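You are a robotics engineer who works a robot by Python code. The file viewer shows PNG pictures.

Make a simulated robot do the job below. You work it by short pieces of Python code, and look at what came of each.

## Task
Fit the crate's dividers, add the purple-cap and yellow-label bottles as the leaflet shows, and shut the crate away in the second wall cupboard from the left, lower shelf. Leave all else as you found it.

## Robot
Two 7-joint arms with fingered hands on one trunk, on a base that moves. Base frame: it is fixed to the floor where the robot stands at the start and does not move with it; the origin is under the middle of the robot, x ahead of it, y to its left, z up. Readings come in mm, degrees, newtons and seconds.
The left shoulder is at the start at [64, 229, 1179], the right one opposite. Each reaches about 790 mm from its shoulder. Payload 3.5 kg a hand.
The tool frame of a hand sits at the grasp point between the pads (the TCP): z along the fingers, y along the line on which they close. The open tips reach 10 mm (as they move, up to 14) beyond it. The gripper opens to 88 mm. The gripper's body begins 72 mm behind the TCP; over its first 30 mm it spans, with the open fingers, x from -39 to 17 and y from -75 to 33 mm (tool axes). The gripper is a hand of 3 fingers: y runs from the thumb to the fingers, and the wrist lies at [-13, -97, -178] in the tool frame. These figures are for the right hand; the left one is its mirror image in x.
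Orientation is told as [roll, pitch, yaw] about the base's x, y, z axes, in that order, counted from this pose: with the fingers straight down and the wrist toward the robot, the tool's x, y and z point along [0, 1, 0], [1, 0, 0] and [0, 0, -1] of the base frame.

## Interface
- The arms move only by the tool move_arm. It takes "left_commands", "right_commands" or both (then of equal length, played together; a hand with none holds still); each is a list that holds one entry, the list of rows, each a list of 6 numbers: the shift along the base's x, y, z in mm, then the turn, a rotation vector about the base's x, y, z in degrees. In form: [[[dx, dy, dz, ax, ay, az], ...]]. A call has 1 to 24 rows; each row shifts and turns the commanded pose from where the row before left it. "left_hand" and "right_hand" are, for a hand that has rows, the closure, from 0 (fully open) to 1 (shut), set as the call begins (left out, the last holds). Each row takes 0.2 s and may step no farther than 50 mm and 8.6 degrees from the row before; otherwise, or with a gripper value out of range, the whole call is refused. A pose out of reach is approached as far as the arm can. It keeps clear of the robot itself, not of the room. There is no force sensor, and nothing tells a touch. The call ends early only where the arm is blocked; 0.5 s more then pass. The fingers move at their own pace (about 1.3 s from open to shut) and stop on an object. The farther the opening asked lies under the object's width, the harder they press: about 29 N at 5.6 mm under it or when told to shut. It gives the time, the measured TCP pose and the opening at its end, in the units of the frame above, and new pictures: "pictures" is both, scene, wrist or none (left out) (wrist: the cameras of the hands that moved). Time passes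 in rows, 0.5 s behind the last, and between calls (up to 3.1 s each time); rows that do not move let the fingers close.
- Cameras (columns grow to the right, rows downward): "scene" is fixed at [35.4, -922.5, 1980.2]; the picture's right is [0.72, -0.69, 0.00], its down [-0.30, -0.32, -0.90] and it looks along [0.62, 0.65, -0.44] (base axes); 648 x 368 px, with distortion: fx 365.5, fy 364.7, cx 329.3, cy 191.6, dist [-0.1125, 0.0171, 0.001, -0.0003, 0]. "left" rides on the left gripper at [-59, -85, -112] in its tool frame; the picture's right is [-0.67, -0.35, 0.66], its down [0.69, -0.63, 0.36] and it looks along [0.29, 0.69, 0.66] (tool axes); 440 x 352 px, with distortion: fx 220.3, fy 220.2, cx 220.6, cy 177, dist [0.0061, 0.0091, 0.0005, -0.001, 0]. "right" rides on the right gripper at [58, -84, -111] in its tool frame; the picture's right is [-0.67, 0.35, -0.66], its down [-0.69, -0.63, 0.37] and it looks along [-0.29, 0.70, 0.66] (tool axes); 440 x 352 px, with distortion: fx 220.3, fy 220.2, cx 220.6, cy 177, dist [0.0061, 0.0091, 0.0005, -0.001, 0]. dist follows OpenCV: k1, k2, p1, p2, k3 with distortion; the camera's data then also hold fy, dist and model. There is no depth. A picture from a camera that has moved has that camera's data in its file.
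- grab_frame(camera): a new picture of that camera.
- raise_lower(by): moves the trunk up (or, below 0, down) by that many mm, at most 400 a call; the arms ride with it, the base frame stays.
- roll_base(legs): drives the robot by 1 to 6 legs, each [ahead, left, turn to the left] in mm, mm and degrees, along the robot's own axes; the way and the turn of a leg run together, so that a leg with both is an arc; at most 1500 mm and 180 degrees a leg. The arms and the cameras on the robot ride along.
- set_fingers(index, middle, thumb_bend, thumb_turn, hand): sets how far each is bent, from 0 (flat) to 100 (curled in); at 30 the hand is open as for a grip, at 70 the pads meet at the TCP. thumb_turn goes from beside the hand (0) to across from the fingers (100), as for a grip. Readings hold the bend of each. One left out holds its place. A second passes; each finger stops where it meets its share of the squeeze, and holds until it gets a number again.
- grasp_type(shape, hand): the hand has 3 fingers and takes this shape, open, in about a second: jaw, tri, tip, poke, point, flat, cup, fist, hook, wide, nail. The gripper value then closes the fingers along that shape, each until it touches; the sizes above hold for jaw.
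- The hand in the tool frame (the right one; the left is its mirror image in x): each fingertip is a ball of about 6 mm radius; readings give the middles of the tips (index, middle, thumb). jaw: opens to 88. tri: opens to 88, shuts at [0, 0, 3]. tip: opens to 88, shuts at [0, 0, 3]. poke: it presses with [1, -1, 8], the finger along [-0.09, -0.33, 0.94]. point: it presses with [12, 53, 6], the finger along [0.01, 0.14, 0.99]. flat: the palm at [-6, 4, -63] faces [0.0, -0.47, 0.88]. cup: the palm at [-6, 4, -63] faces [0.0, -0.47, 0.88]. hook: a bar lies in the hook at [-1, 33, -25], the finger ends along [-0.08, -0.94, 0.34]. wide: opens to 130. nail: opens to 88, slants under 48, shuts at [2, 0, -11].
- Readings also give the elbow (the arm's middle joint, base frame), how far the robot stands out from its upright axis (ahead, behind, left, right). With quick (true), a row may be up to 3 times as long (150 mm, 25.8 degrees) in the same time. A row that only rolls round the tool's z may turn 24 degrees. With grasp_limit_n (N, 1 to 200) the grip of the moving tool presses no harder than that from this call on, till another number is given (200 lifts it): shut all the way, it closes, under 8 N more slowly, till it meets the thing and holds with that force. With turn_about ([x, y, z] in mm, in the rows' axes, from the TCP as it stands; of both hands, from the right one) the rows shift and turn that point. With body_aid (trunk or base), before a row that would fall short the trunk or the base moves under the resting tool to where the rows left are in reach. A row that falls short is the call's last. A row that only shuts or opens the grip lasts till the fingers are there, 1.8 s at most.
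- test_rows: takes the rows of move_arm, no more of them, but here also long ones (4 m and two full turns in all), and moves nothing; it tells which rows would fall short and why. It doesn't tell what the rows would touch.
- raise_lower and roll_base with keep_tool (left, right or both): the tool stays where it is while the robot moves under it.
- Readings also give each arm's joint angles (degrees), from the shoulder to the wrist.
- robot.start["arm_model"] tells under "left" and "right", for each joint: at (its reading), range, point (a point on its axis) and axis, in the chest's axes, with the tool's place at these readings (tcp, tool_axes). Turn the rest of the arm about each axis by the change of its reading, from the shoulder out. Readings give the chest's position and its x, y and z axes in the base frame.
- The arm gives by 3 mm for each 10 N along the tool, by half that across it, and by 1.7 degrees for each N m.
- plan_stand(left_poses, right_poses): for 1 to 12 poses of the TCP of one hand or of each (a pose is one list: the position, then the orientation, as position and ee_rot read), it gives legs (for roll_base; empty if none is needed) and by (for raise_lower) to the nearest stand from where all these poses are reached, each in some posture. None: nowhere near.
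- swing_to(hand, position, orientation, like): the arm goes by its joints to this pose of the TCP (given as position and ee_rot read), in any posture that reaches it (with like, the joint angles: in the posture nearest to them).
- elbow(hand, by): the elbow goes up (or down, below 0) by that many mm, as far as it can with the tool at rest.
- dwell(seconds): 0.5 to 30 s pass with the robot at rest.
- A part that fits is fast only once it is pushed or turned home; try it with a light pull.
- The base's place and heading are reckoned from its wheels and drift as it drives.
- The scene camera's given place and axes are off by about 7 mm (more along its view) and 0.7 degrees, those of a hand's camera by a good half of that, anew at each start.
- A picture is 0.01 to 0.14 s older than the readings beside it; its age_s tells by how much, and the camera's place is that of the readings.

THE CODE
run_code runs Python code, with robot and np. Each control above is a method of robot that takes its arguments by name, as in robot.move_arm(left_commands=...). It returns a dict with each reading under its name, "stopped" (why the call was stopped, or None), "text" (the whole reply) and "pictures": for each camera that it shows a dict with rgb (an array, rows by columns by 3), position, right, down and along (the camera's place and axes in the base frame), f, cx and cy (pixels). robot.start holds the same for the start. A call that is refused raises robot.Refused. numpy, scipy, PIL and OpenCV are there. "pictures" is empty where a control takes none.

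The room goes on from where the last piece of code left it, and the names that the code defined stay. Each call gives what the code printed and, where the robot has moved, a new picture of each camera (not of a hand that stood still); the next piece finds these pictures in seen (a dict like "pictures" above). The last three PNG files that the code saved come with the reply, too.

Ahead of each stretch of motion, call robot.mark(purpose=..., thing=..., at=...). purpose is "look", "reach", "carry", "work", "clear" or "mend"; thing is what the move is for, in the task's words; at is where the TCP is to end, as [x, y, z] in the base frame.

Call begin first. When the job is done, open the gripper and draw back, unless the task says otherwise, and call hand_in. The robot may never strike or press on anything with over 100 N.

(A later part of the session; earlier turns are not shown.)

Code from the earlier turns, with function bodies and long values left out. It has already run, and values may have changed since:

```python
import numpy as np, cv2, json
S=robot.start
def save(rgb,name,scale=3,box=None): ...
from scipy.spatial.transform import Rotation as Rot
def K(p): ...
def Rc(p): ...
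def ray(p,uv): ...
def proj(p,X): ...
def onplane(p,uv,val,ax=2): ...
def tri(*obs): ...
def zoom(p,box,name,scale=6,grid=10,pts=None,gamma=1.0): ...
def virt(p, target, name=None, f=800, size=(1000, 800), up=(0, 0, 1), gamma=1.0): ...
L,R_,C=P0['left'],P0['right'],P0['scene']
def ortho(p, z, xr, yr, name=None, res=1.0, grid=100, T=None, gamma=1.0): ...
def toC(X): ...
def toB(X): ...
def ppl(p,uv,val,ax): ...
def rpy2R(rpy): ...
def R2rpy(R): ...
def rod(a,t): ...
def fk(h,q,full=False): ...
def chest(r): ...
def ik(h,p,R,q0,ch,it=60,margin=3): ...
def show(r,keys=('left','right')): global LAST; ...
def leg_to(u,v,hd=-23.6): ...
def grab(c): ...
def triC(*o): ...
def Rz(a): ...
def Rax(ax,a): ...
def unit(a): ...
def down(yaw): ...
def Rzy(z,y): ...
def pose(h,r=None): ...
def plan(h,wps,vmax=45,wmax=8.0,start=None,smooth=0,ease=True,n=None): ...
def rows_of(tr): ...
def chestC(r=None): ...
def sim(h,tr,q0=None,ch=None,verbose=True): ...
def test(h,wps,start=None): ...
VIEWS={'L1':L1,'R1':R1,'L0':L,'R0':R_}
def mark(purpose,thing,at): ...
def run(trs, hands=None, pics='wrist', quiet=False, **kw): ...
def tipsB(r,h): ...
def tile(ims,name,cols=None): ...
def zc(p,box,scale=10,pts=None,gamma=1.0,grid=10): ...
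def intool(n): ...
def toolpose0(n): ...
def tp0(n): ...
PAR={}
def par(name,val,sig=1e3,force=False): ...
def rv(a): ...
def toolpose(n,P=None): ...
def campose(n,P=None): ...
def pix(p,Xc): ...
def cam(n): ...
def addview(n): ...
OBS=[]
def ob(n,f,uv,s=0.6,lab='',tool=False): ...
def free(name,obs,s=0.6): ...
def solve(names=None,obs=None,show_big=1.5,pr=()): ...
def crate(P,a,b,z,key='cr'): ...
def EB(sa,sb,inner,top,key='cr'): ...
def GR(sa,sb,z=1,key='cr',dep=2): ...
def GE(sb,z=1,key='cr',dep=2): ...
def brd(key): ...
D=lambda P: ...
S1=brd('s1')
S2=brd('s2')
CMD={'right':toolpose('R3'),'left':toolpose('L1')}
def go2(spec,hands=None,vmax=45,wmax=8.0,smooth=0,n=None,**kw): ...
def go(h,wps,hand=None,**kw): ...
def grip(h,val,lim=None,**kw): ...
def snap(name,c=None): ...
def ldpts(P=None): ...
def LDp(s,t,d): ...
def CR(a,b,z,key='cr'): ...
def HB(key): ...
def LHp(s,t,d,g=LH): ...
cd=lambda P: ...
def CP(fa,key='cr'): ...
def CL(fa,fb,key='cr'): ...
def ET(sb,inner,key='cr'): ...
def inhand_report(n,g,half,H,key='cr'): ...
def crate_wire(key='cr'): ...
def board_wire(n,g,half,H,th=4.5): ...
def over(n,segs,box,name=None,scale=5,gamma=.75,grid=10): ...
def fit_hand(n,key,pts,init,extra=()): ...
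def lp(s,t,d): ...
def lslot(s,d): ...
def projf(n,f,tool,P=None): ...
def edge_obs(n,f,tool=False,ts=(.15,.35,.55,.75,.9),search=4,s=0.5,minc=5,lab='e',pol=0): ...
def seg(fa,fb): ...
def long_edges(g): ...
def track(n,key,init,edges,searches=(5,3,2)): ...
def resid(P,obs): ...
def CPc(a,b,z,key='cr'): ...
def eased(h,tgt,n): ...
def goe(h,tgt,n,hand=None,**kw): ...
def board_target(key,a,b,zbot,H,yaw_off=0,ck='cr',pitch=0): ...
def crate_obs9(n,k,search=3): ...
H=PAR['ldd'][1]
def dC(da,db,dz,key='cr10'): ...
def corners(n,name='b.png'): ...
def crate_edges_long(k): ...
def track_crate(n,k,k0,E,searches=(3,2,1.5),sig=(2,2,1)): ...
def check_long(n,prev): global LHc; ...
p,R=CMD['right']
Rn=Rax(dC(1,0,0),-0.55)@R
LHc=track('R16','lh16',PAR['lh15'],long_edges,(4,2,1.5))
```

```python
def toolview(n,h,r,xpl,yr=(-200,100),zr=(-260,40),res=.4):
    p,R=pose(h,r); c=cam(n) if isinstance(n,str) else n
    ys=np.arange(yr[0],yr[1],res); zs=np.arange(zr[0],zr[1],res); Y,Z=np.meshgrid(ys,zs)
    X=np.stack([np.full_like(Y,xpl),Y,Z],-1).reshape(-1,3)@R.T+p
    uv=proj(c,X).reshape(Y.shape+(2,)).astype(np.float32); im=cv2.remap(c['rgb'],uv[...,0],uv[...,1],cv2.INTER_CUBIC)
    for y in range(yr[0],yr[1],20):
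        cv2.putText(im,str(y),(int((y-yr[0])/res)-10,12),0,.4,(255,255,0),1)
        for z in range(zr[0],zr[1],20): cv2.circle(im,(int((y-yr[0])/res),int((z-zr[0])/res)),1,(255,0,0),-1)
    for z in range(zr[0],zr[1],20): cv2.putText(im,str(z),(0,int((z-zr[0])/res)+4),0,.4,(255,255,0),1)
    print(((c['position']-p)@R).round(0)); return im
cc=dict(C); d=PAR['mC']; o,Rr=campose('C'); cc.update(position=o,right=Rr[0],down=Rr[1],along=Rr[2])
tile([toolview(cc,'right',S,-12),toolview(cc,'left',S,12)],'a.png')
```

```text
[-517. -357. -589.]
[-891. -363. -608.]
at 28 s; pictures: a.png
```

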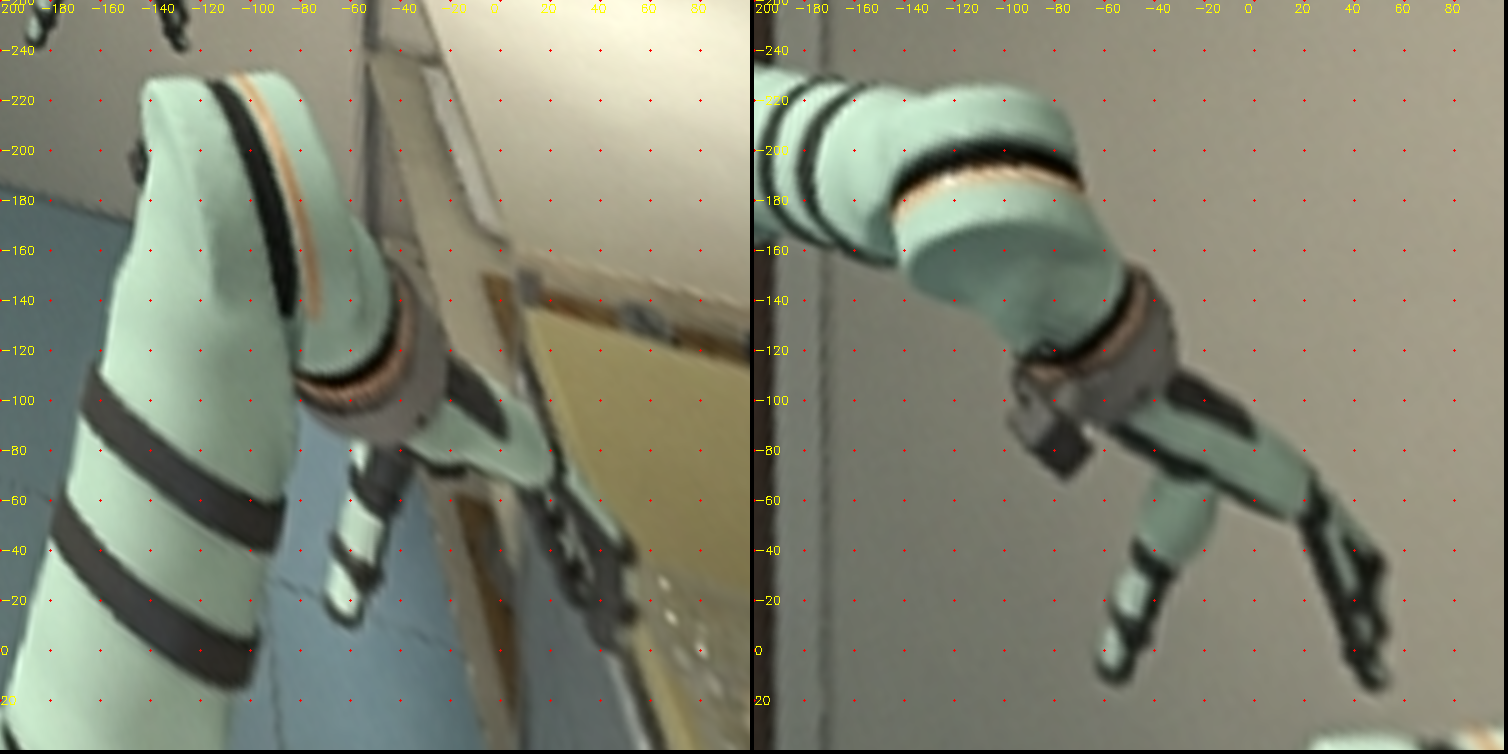

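```python
TILT=rv([7.5,0,0]).T
mark('clear',"the crate's long divider",CR(0,0,990))
r=grip('right',0.72)
p,R=CMD['right']
Rs=down(91.5)@TILT
mark('reach',"the crate's short divider",[921,-468,893])
w=[(p+[0,0,105],R),([921,-380,1015],down(50)@TILT),([921,-468,985],Rs),([921,-468,950],Rs)]
sim('right',plan('right',w,start=CMD['right'],smooth=1))
r=go('right',w,smooth=1)
snap('R17')
def sd_wire(g,half,H):
    q=lambda s,t,d:g(PAR,s*half,t*2.25,d*H)
    return [(q(-1,-1,0),q(1,-1,0)),(q(-1,1,0),q(1,1,0)),(q(-1,-1,1),q(1,-1,1)),(q(-1,-1,0),q(-1,-1,1)),(q(1,-1,0),q(1,-1,1))]
over('R17',sd_wire(S1,73.4,77.8)+sd_wire(S2,73.4,77.8)+crate_wire('cr15'),(40,30,340,330),'a.png',4,grid=20);
```

```text
t 29.1 stopped None
right C [ 917.3 -237.5  887.4] gap 25.4 z [ 0.143 -0.07  -0.987] y [ 0.924 -0.347  0.158] q [90.6, 47.6, -94.3, 119.9, 76.2, -113.1, 158.2] elbow [ 783.1 -466.3 1159.6]
[[4.9, 19.3, 2.6], [-8.9, 17.6, 3.2], [-0.5, -19.2, 2.1]] [59.0, 59.0, 59.0, 100.0]
right q [ 54.  77. -43.  76. 159. -99. -53.] err 0.0 worst 0.1 elbow [ 651. -615. 1121.] wrist [ 937. -587. 1114.]
t 33.3 stopped None
right C [ 924.2 -467.2  948.5] gap 25.3 z [-0.009  0.136 -0.991] y [-0.024  0.99   0.136] q [56.7, 78.1, -48.2, 76.9, 161.3, -96.5, -55.6] elbow [ 652.6 -617.3 1130.5]
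   right read-cmd [ 3.2  0.8 -1.5] [ 0.29  0.3  -0.06]
at 33 s; pictures: scene, right, a.png
```

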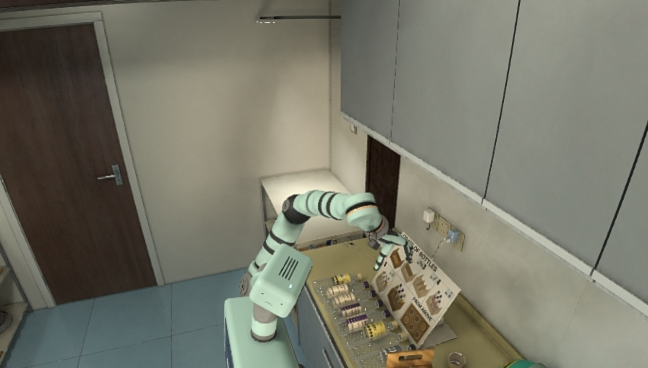

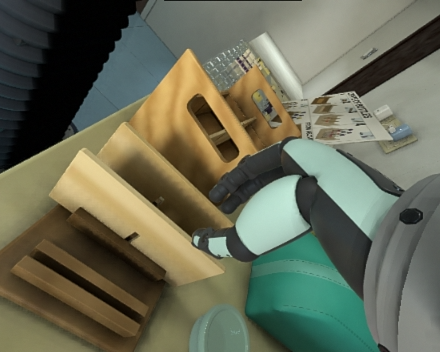

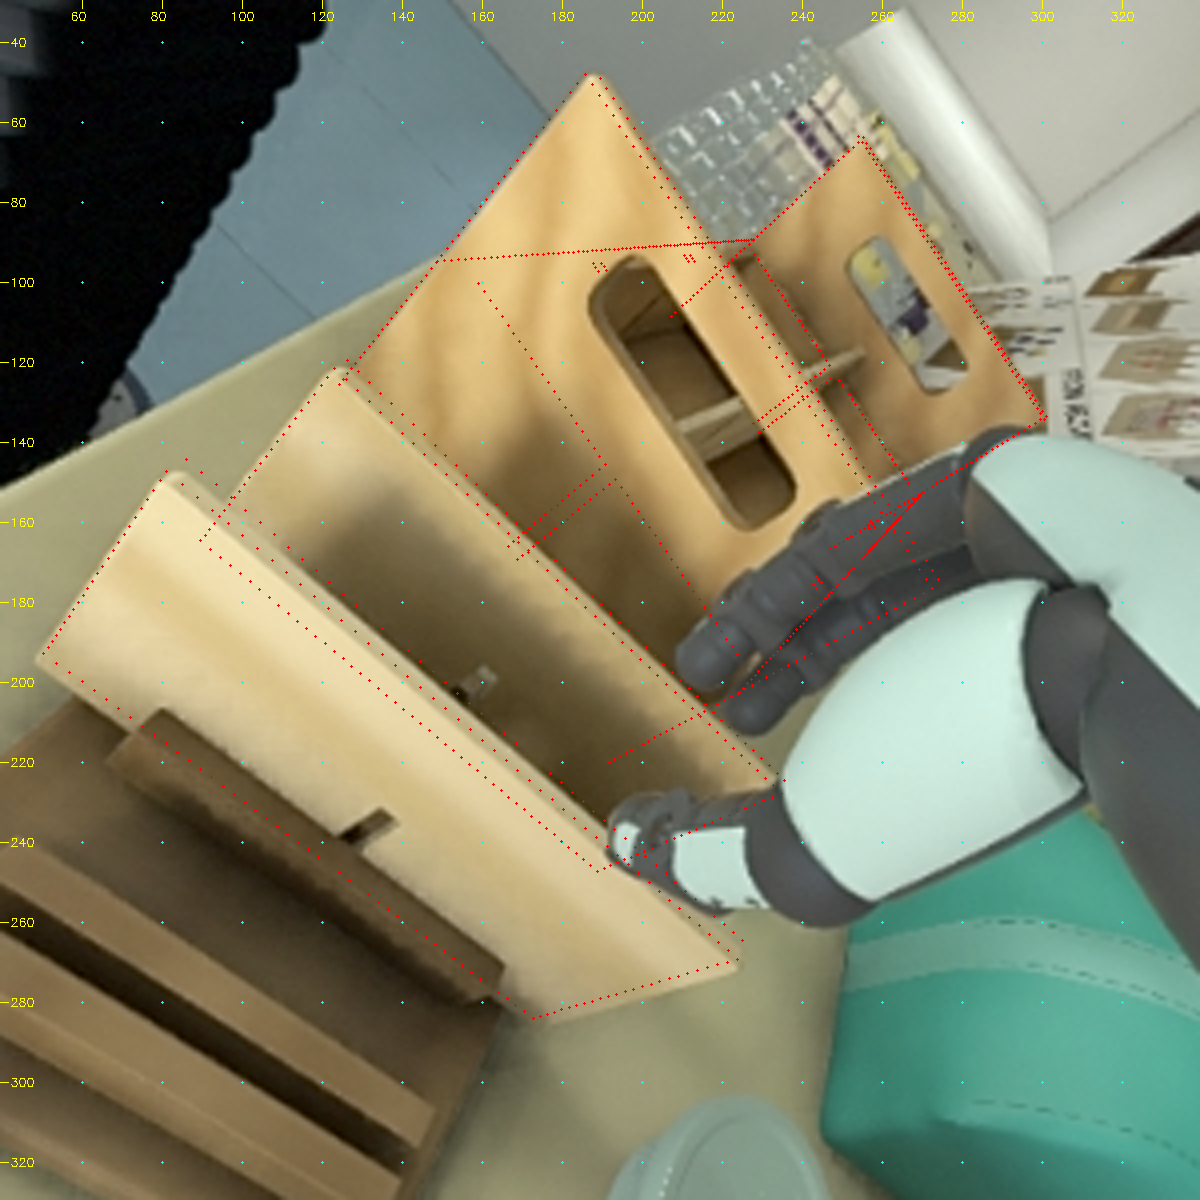

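```python
n='R17'
tile([zc(VIEWS[n],(70,135,105,165),12),zc(VIEWS[n],(38,180,73,210),12),zc(VIEWS[n],(208,255,243,285),12),zc(VIEWS[n],(158,270,193,300),12),zc(VIEWS[n],(115,222,150,252),12),zc(VIEWS[n],(108,110,143,140),12)],'a.png',3)
```

```text
at 33 s; pictures: a.png
```

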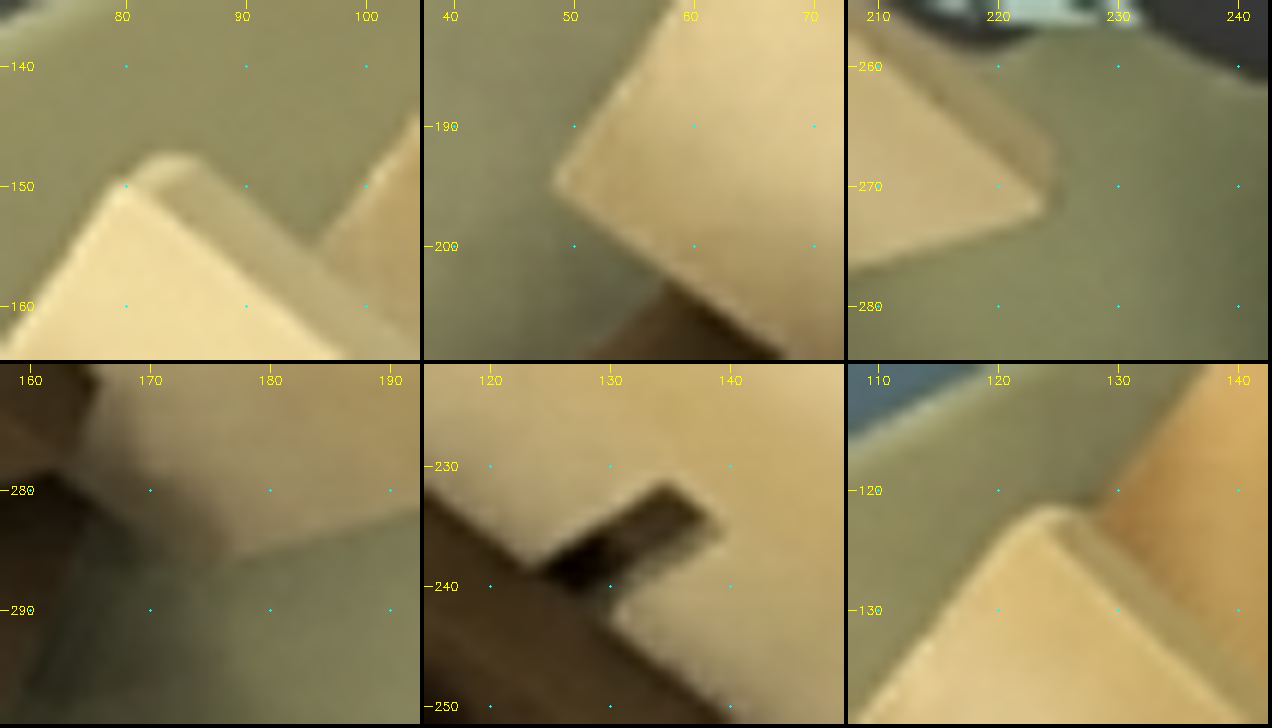

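```python
par('s2b',[901,-468,1.5,910.3,0],[5,5,3,.4,2],force=True); par('s1b',[900,-420,1.5,910.3,0],[2,5,1,.4,2],force=True); par('sd',[73.4,77.8,39],[.6,.3,2],force=True)
S2b=brd('s2b');S1b=brd('s1b')
def SDp(g,s,t,d): return lambda P:g(P,s*P['sd'][0],t*2.25,d*P['sd'][1])
o=[(n,f,np.array(uv,float),.5,'s',False) for f,uv in [(SDp(S2b,-1,-1,0),(79.6,148.8)),(SDp(S2b,-1,1,0),(83.7,146)),(SDp(S2b,-1,-1,1),(47.7,195)),(SDp(S2b,1,-1,0),(224.5,272)),(SDp(S2b,1,1,0),(225.3,267)),(SDp(S2b,1,-1,1),(174,287)),
   (lambda P:S2b(P,0,-2.25,P['sd'][2]),(137,233.4)),(SDp(S1b,-1,-1,0),(122.8,121.6)),(SDp(S1b,-1,1,0),(125.7,120)),(lambda P:S1b(P,0,-2.25,P['sd'][2]),(162,197.8)),
   (EB(-1,-1,.3,1,'cr15'),(187.7,47.3)),(EB(-1,1,1,1,'cr15'),(255,64)),(EB(1,1,1,1,'cr15'),(300.5,133.7))]]
solve(['s2b','s1b','sd','v_R17'],o,pr=['s2b','s1b','sd','v_R17'])
print(toolpose('R17')[0]-CMD['right'][0])
CMD['right']=toolpose('R17')
Rs=down(90+PAR['s2b'][2])@TILT
tp=S2b(PAR,20,0,17)-Rs@[0,-1.0,0]
print(tp)
r=go('right',[(tp,Rs)],vmax=25)
r=grip('right',1.0)
snap('R18')
over('R18',sd_wire(S2b,73.4,77.8),(40,30,340,330),'a.png',4,grid=20);
```

```text
rms 0.71 []
s2b [902.29, -469.53, 1.57, 910.35, 0.15] +- [0.52, 0.74, 0.18, 0.37, 0.32]
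s1b [901.02, -421.11, 1.26, 910.28, -0.75] +- [0.53, 1.24, 0.77, 0.38, 1.55]
sd [74.1, 77.67, 38.7] +- [0.3, 0.29, 0.73]
v_R17 [0.09, -0.35, -0.77, -0.0, -0.02, 0.02] +- [0.44, 0.7, 0.45, 0.08, 0.09, 0.09]
[ 2.46793665 -0.02975784 -2.77258756]
[ 922.25803711 -467.94439317  893.47709789]
t 34.4 stopped None
right C [ 920.8 -467.   894.1] gap 25.3 z [-0.002  0.131 -0.991] y [-0.026  0.991  0.131] q [51.2, 74.6, -47.6, 75.5, 156.5, -91.7, -61.6] elbow [ 651.1 -613.8 1106.1]
   right read-cmd [-1.5  0.9  0.6] [ 0.   -0.1  -0.08]
t 35.9 stopped None
right C [ 920.8 -467.1  894.5] gap 2.0 z [-0.002  0.131 -0.991] y [-0.026  0.991  0.131] q [51.3, 74.6, -47.6, 75.5, 156.6, -91.8, -61.5] elbow [ 651.1 -613.8 1106.1]
[[4.9, 4.5, 3.3], [-9.1, 6.4, 3.3], [-0.1, -9.8, 3.4]] [69.0, 70.0, 67.0, 100.0]
at 36 s; pictures: scene, right, a.png
```

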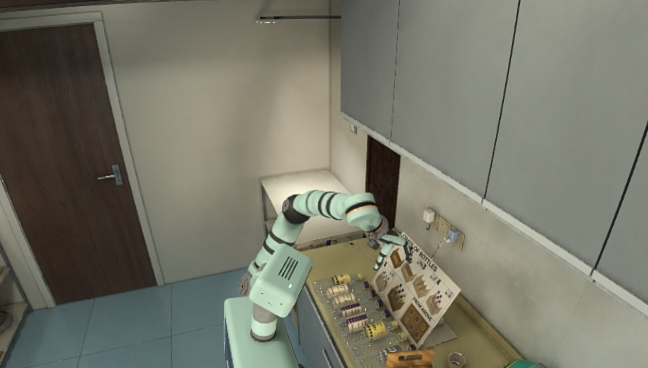

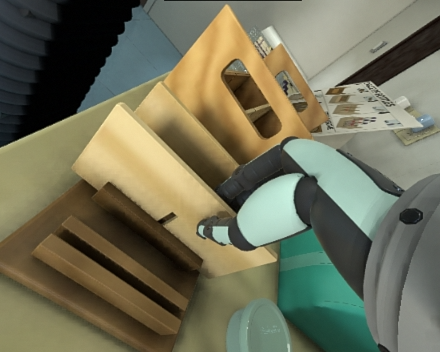

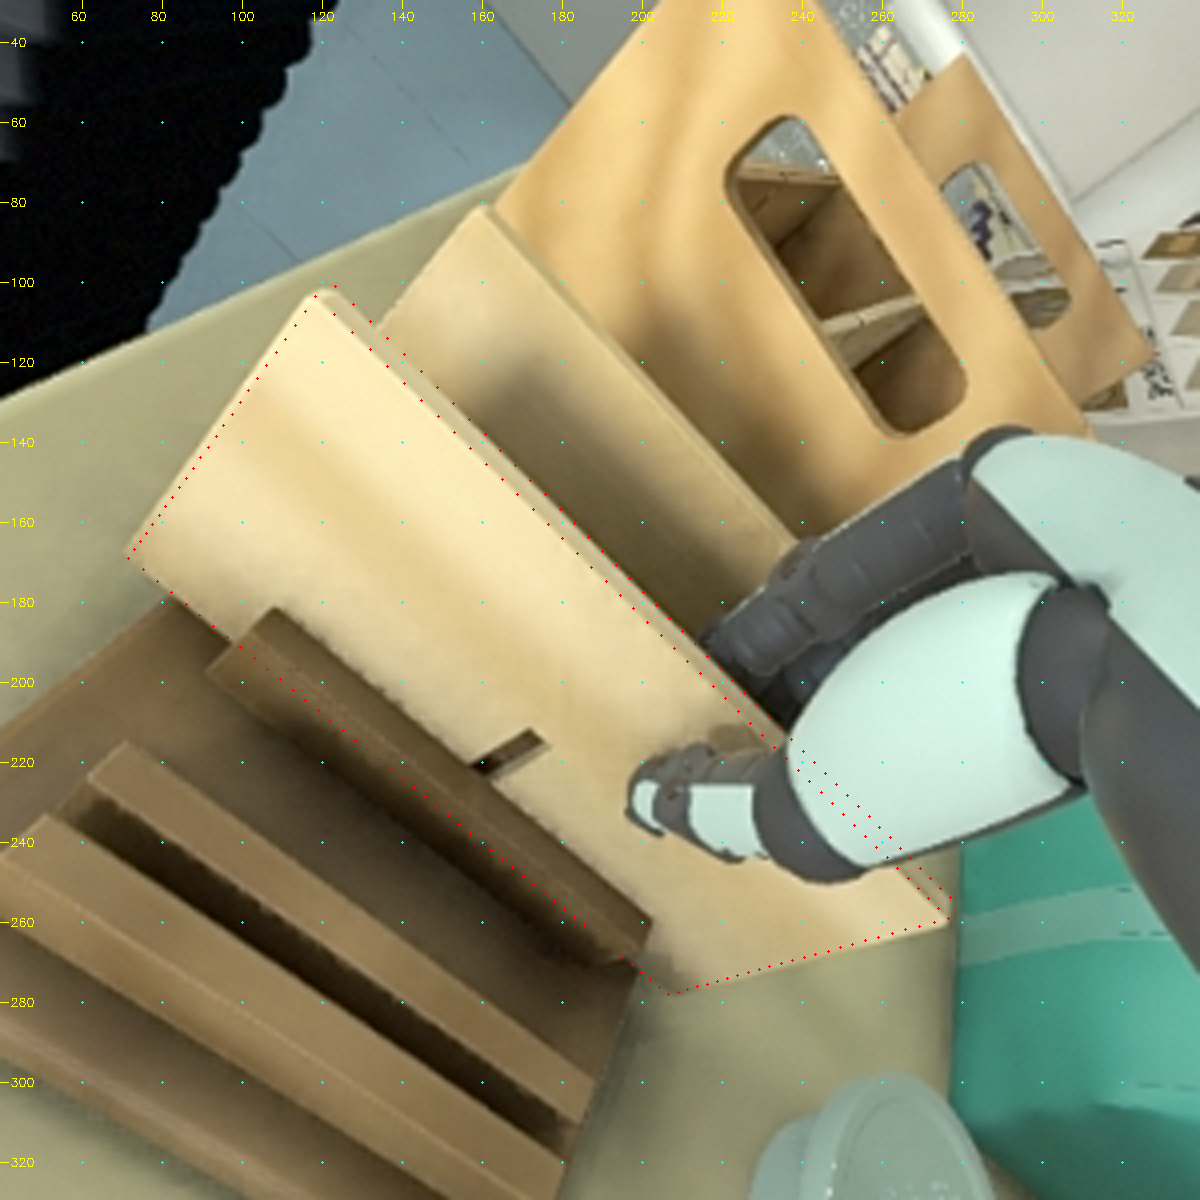

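```python
def short_edges(g):
    q=lambda s,t,d:SDp(g,s,t,d); sl=lambda s,d:(lambda P:g(P,s,-2.25,d))
    return [(seg(q(-1,-1,1),q(1,-1,1)),(.05,.12,.25,.38,.62,.75,.88,.95)),(seg(q(-1,-1,0),q(-1,-1,1)),(.1,.25,.4,.55,.7,.85)),(seg(q(1,-1,0),q(1,-1,1)),(.1,.25,.4,.55,.7,.85)),(seg(q(-1,1,0),q(1,1,0)),(.04,.1,.18,.26,.34,.42))]
def inhand_from(g,n):
    p,R=toolpose(n); o=g(PAR,0,0,0); Rb=np.array([g(PAR,-1,0,0)-o,g(PAR,0,1,0)-o,g(PAR,0,0,1)-o]).T
    return np.r_[(o-p)@R,np.degrees(Rot.from_matrix(R.T@Rb).as_rotvec())]
par('sh18',inhand_from(S2b,'R18'),force=True); print(PAR['sh18'].round(1))
HS=PAR['sd'][1]; ck='cr15'; gB=PAR['cd'][5]
p,R=CMD['right']
t1=board_target('sh18',0,gB,155,HS,90,ck); t2=board_target('sh18',0,gB,99,HS,90,ck)
mark('carry',"the crate's short divider",board_target('sh18',0,gB,5,HS,90,ck)[0])
w=[(p+[0,0,160],R),(t1[0]+[0,0,8],t1[1]),t2]
r=go('right',w,smooth=1.5,vmax=40)
snap('R19')
SH=track('R19','sh19',PAR['sh18'],short_edges,(6,4,2,1.5))
inhand_report('R19',SH,PAR['sd'][0],HS,ck)
def long_wire(ck,z0=5):
    f=lambda a,b,z:crate(PAR,a,b,z,ck); h=z0+77.7; o=[]
    for a in (-2.25,2.25):
        for b0,b1 in [(-111.5,-39.5),(-34,34),(39.5,111.5)]: o.append((f(a,b0,h),f(a,b1,h)))
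    return o
over('R19',crate_wire(ck)+long_wire(ck)+board_wire('R19',SH,PAR['sd'][0],HS),(0,30,340,352),'a.png',4,grid=20);
```

```text
[ 18.4   1.  -15.9   7.4   0.1  -0.1]
t 39.2 stopped None
right C [ 945.6 -205.2  984.8] gap 0.0 z [ 0.036  0.116 -0.993] y [0.254 0.96  0.122] q [66.9, 54.8, -45.5, 99.7, 115.0, -72.3, -3.0] elbow [ 738.3 -532.8 1090.7]
   right read-cmd [0.6 0.2 2.7] [-0.41 -0.14  0.16]
rms 1.5 []
rms 0.68 []
rms 0.66 []
rms 0.66 []
sh19 [ 18.05   0.66 -14.33   3.67  -0.5    4.02] 26
-1 0 [-73.9  42.  176.5]
-1 1 [-72.9  46.5  99. ]
1 0 [ 74.   31.7 177.7]
1 1 [ 74.9  36.3 100.2]
at 39 s; pictures: scene, right, a.png
```

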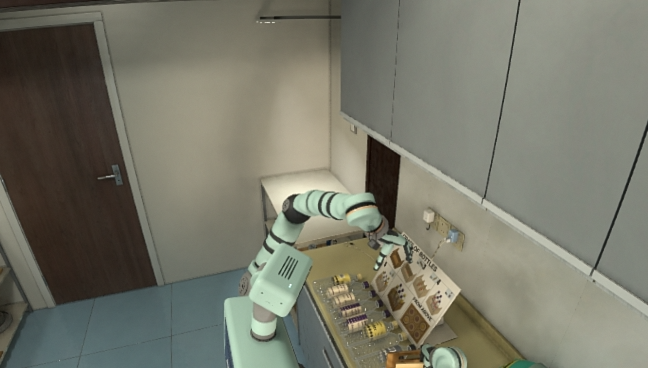

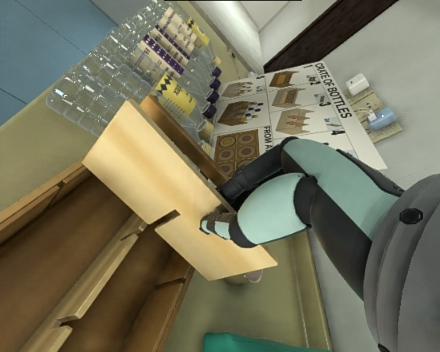

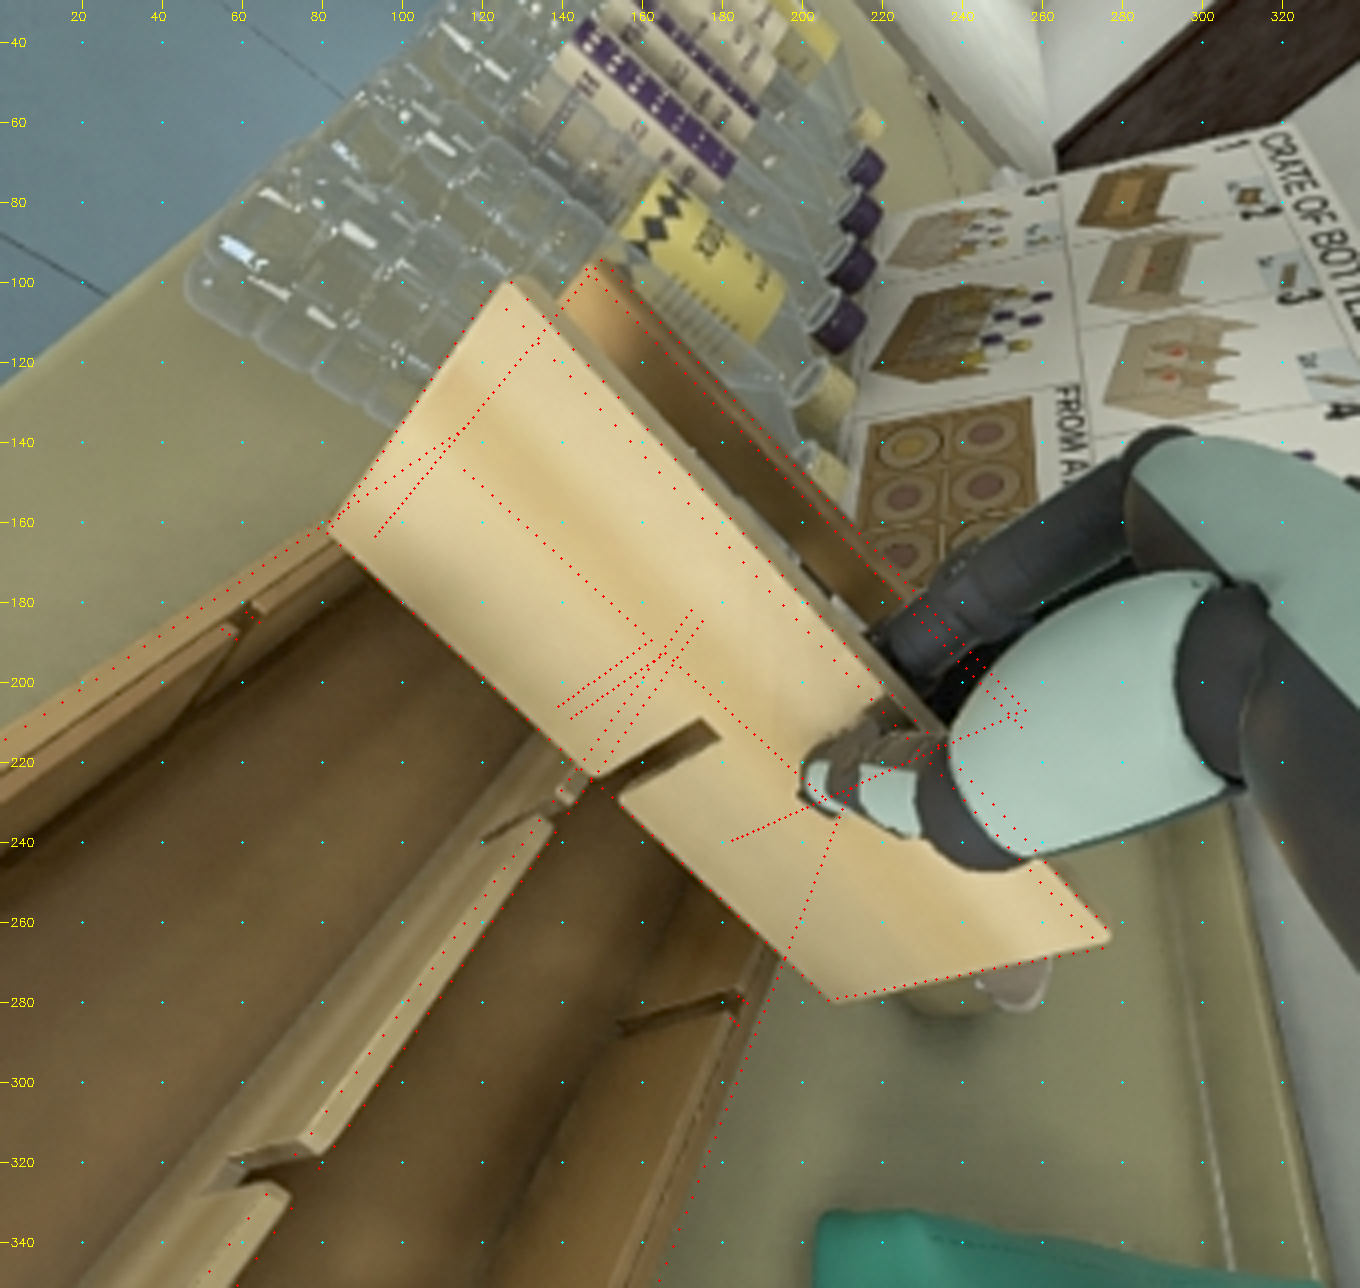

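```python
n='R19';V=VIEWS[n]
tile([zc(V,(112,85,162,120),10,gamma=.8),zc(V,(45,150,95,195),10,gamma=.7),zc(V,(125,203,185,245),9,gamma=.8),zc(V,(165,262,215,295),10,gamma=.7),zc(V,(250,245,290,280),10),zc(V,(50,305,100,340),10,gamma=.8)],'a.png',3)
```

```text
at 39 s; pictures: a.png
```

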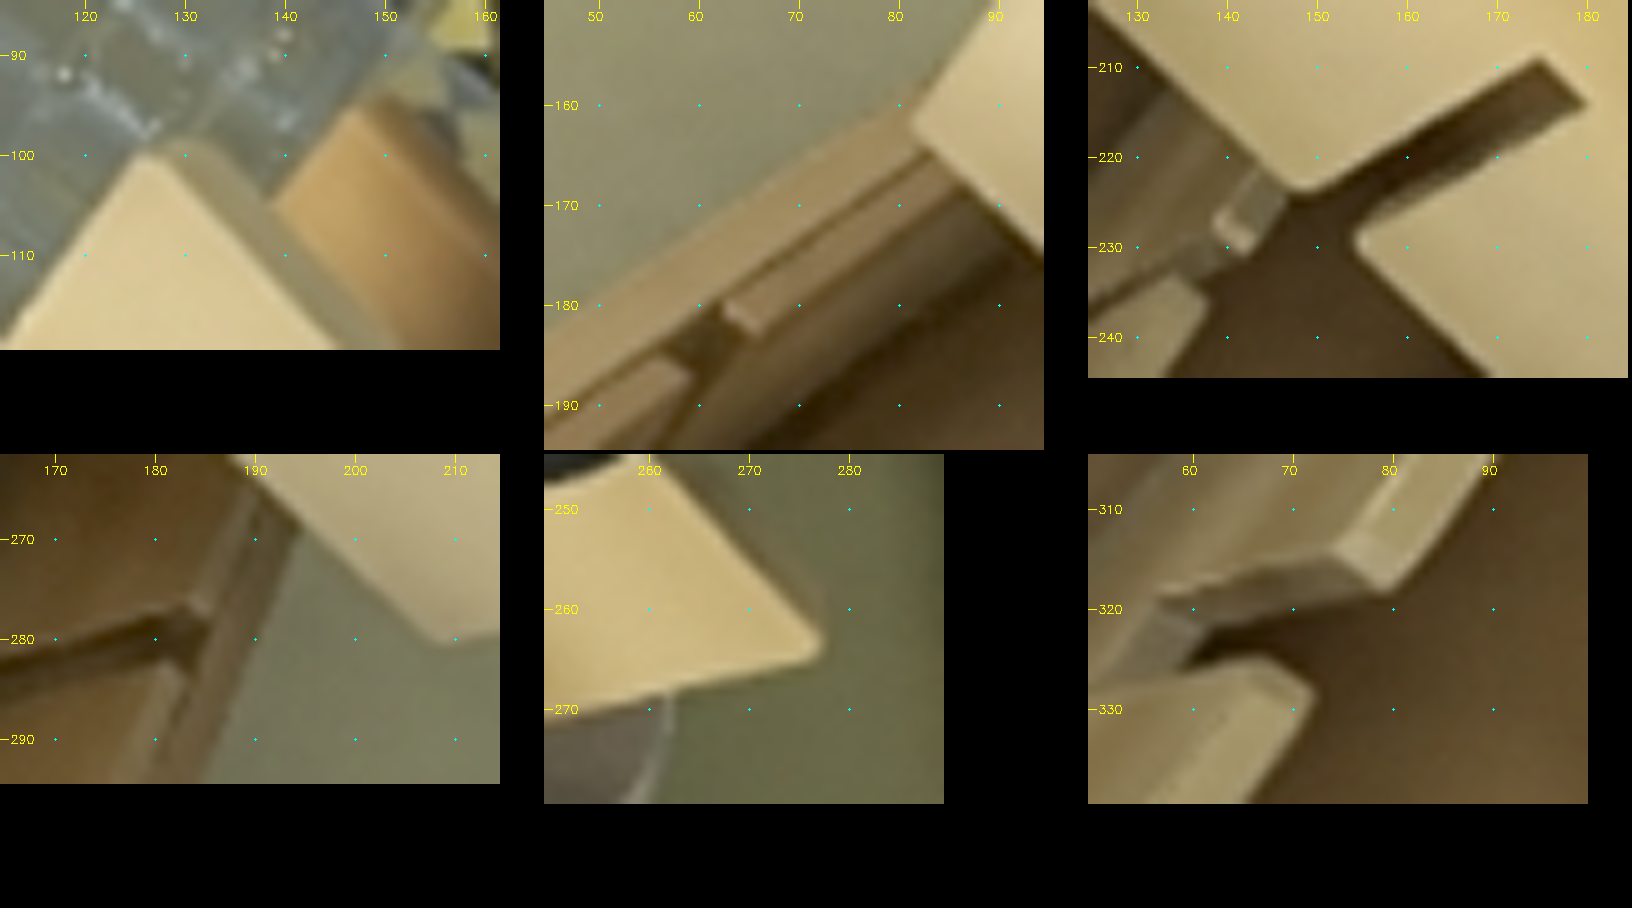

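```python
def short_edges(g):
    q=lambda s,t,d:SDp(g,s,t,d)
    return [(seg(q(-1,-1,1),q(1,-1,1)),(.05,.12,.25,.38,.62,.75,.88,.95)),(seg(q(-1,-1,0),q(-1,-1,1)),(.1,.25,.4,.55,.7,.85)),(seg(q(1,-1,0),q(1,-1,1)),(.1,.25,.4,.55,.7,.85)),(seg(q(-1,-1,0),q(1,-1,0)),(.04,.1,.18,.26,.34,.42,.92,.96))]
def sp(s,t,d): return lambda g:SDp(g,s,t,d)
sslot=lambda g:(lambda P:g(P,0,-2.25,P['sd'][2]))
SH=fit_hand(n,'sh19',[(sp(-1,-1,0),(126,98.5)),(sp(-1,-1,1),(80.5,162)),(sp(1,-1,0),(278.3,264.3)),(sp(1,-1,1),(208,280.7)),(sslot,(177.3,211.6))],PAR['sh18'])
SH=track(n,'sh19',PAR['sh19'],short_edges,(1.5,1.5))
par('zl',[83.],3); par('cr19',PAR['cr15'],[2,2,1],force=True); k='cr19'
def GW(sa,sb,k): return CP(lambda c,P:(sa*(c[0]-P['tw'][0]),sb*c[5],c[4]),k)
def LS(sa,sb,k): return CP(lambda c,P:(sa*2.25,sb*c[5],P['zl'][0]),k)
for f,uv in [(GR(-1,1,1,k,0),(62.8,185.2)),(GW(-1,1,k),(59.4,182)),(GR(1,1,1,k,0),(181.8,278.9)),(GW(1,1,k),(184.9,281.2)),(LS(-1,1,k),(136.1,230.1)),(LS(1,1,k),(140,233.3)),(LS(-1,-1,k),(70.5,319.3)),(LS(1,-1,k),(75.9,323.3)),(EB(-1,1,1,1,k),(147.3,95)),(EB(-1,1,0,1,k),(151,93))]:
    ob(n,f,uv,.5,'g19')
ob(n,lambda P:P['p_lTL'],(323,60),.8,'lTL'); ob(n,lambda P:P['p_faTL'],(257.3,128.5),.8,'fa');ob(n,lambda P:P['p_faBL'],(216.7,134.7),.8,'fa')
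solve([k,'zl','v_'+n],[o for o in OBS if o[0]==n],pr=[k,'zl','v_'+n],show_big=1)
inhand_report(n,SH,PAR['sd'][0],HS,k); print(toolpose(n)[0]-CMD['right'][0])
```

```text
rms 0.28 []
sh19 [17.87, 2.16, -17.12, 5.87, -0.21, 3.89] +- [0.29, 0.37, 0.38, 0.33, 0.27, 0.27]
rms 0.13 []
rms 0.13 []
sh19 [ 17.82   1.94 -17.2    5.65  -0.26   3.95] 28
rms 0.78 [('R19', 'g19', [1.3, 0.6]), ('R19', 'fa', [0.2, 1.1])]
cr19 [917.32, -235.74, -15.13] +- [0.71, 0.73, 0.15]
zl [82.11] +- [0.66]
v_R19 [0.24, -0.4, -0.23, -0.04, -0.1, 0.0] +- [0.67, 0.71, 0.34, 0.08, 0.09, 0.09]
-1 0 [-72.9  40.8 179.3]
-1 1 [-72.2  42.7 101.7]
1 0 [ 75.   31.4 180.4]
1 1 [ 75.7  33.3 102.7]
[ 0.08519464 -0.23749373  1.89776099]
at 39 s; pictures: none, as the robot has not moved
```

```python
def crate_edges_short(k):
    c=lambda f:CP(f,k); zl=lambda P:P['zl'][0]
    E=[(seg(c(lambda c,P:(-c[0],-c[7],c[4])),c(lambda c,P:(-c[0],c[7],c[4]))),(.3,.4,.5,.6),0),
       (seg(c(lambda c,P:(c[0],-c[7],c[4])),c(lambda c,P:(c[0],c[7],c[4]))),(.3,.4,.5,.6),0),
       (seg(c(lambda c,P:(2.25,-33,zl(P))),c(lambda c,P:(2.25,33,zl(P)))),(.1,.3,.5,.7,.85),0)]
    return E
def check_short(i,prev,pts=None,sb=1):
    global SH,n,V
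    n='R%d'%i; V=snap(n)
    SH=track(n,'sh%d'%i,PAR['sh%d'%prev],short_edges,(7,4,2,1.5))
    k='cr%d'%prev; par('cr%d'%i,PAR[k],[2,2,1],force=True)
    inhand_report(n,SH,PAR['sd'][0],HS,k)
    W=crate_wire(k)+long_wire(k,4.4)+board_wire(n,SH,PAR['sd'][0],HS)
    over(n,W,(0,30,340,352),'a.png',3,grid=20)
    ims=[]
    for f in [GR(-1,sb,1,k,0),LS(0,sb,k),GR(1,sb,1,k,0)]:
        u,v=proj(cam(n),f(PAR))[0].round().astype(int); ims.append(zc(V,(max(u-22,0),v-22,u+22,min(352,v+22)),12,gamma=.7))
    tile(ims,'b.png')
CMD['right']=toolpose('R19')
r=goe('right',board_target('sh19',0,gB,85.5,HS,90,'cr19'),5)
check_short(20,19)
```

```text
t 40.4 stopped None
right C [ 943.1 -203.8  966.4] gap 0.0 z [ 0.015  0.1   -0.995] y [0.198 0.975 0.101] q [66.5, 53.0, -46.5, 97.4, 116.9, -74.2, -6.8] elbow [ 739.5 -527.  1086.8]
  read-cmd [-1.3  0.1 -0.7] [ 0.18  0.2  -0.29] [[5.2, 4.5, 2.4], [-9.1, 4.0, 3.1], [-0.2, -5.8, 1.9]]
rms 0.11 []
rms 0.12 []
rms 0.12 []
rms 0.12 []
sh20 [ 18.06   1.74 -17.26   5.57  -0.29   3.3 ] 28
-1 0 [-76.6  35.6 163.1]
-1 1 [-76.9  35.9  85.4]
1 0 [ 71.6  36.3 162.4]
1 1 [71.3 36.6 84.7]
at 40 s; pictures: scene, right, a.png, b.png
```

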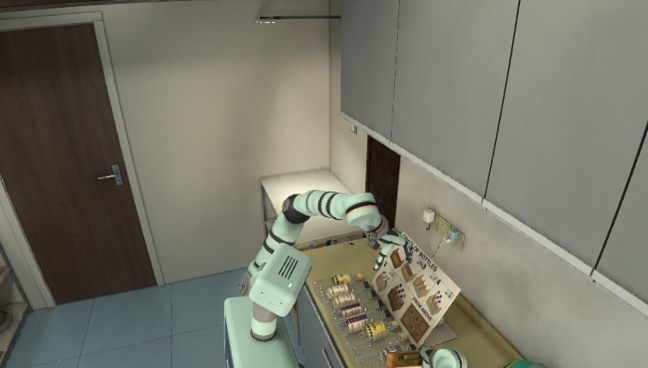

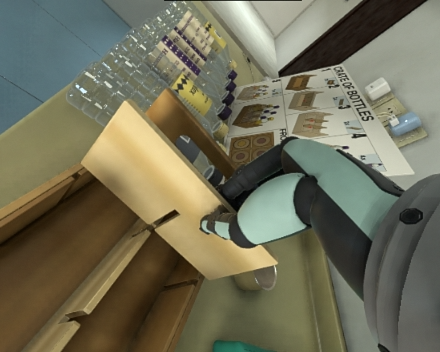

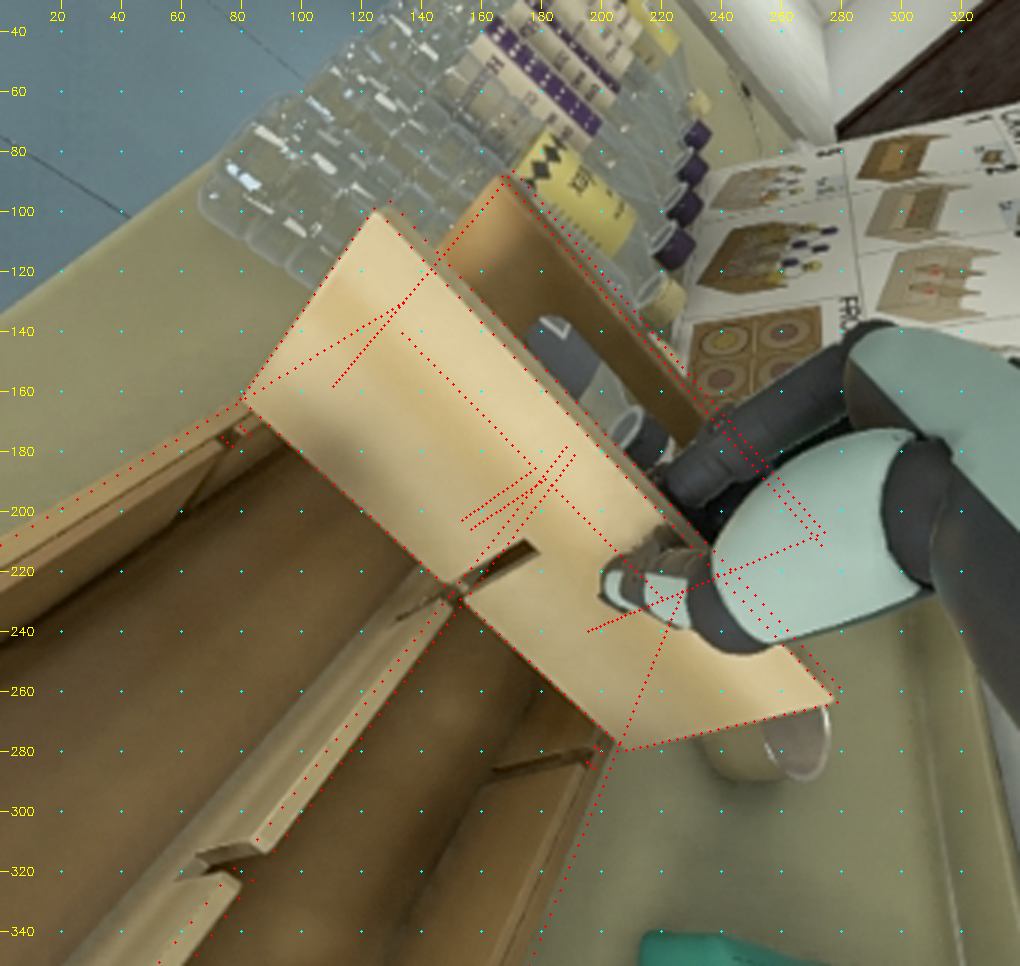

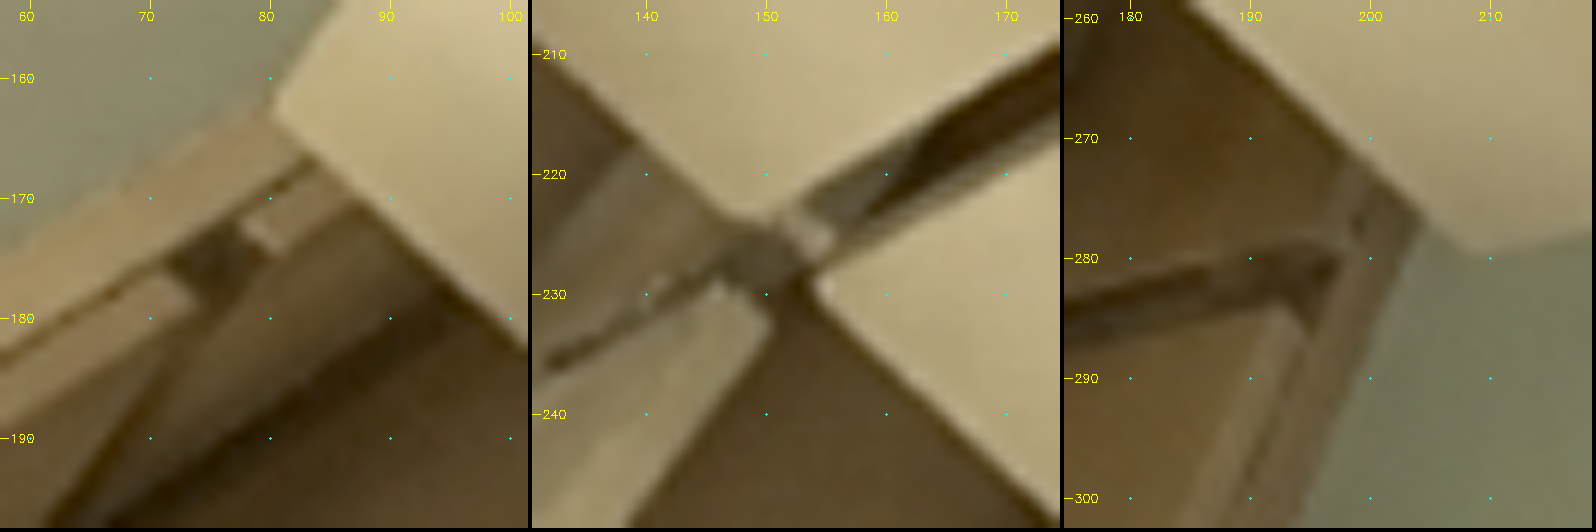

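```python
def fit_crate(n,k,pts,extra=()):
    o=[(n,f,np.array(uv,float),.5,'g',False) for f,uv in pts]
    solve([k,'v_'+n],o,pr=[k,'v_'+n],show_big=1)
k='cr20'
fit_crate('R20',k,[(GR(-1,1,1,k,0),(77.3,176.8)),(GW(-1,1,k),(74,173.3)),(GR(1,1,1,k,0),(194,280.7)),(GW(1,1,k),(197,283)),(LS(-1,1,k),(148.5,226)),(LS(1,1,k),(153.2,229)),(EB(-1,1,1,1,k),(167,87.3))])
inhand_report('R20',SH,PAR['sd'][0],HS,k); print(toolpose('R20')[0]-CMD['right'][0])
```

```text
rms 1.32 [('R20', 'g', [-1.9, 0.3])]
cr20 [915.98, -236.17, -15.13] +- [0.79, 0.79, 0.21]
v_R20 [0.21, 0.07, 0.51, -0.02, -0.05, 0.0] +- [0.74, 0.74, 0.41, 0.1, 0.1, 0.1]
-1 0 [-75.2  36.5 163.5]
-1 1 [-75.5  36.7  85.8]
1 0 [ 73.   37.2 163. ]
1 1 [72.7 37.5 85.3]
[-2.21515423  0.01334489 -0.07022597]
at 40 s; pictures: none, as the robot has not moved
```

```python
mark('work',"the crate's short divider",board_target('sh20',0,gB,5,HS,90,'cr20')[0])
p,R=CMD['right']
r=go('right',[(p+dC(1.2,-0.3,-1.5),R),(p+dC(1.2,-0.3,-18),R)],vmax=5)
check_short(21,20)
```

```text
t 41.6 stopped None
right C [ 943.8 -204.3  950.1] gap 0.0 z [ 0.012  0.101 -0.995] y [0.2   0.975 0.101] q [64.5, 52.1, -46.7, 96.8, 115.1, -72.9, -8.5] elbow [ 735.2 -524.3 1074.3]
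   right read-cmd [-1.6  0.2  1. ] [ 0.22  0.39 -0.37]
rms 1.23 []
rms 0.13 []
rms 0.13 []
rms 0.13 []
sh21 [ 18.09   1.75 -17.25   5.53  -0.35   3.32] 28
-1 0 [-74.2  35.9 145.7]
-1 1 [-74.6  36.2  68. ]
1 0 [ 74.   36.5 145. ]
1 1 [73.6 36.8 67.4]
at 42 s; pictures: scene, right, a.png, b.png
```

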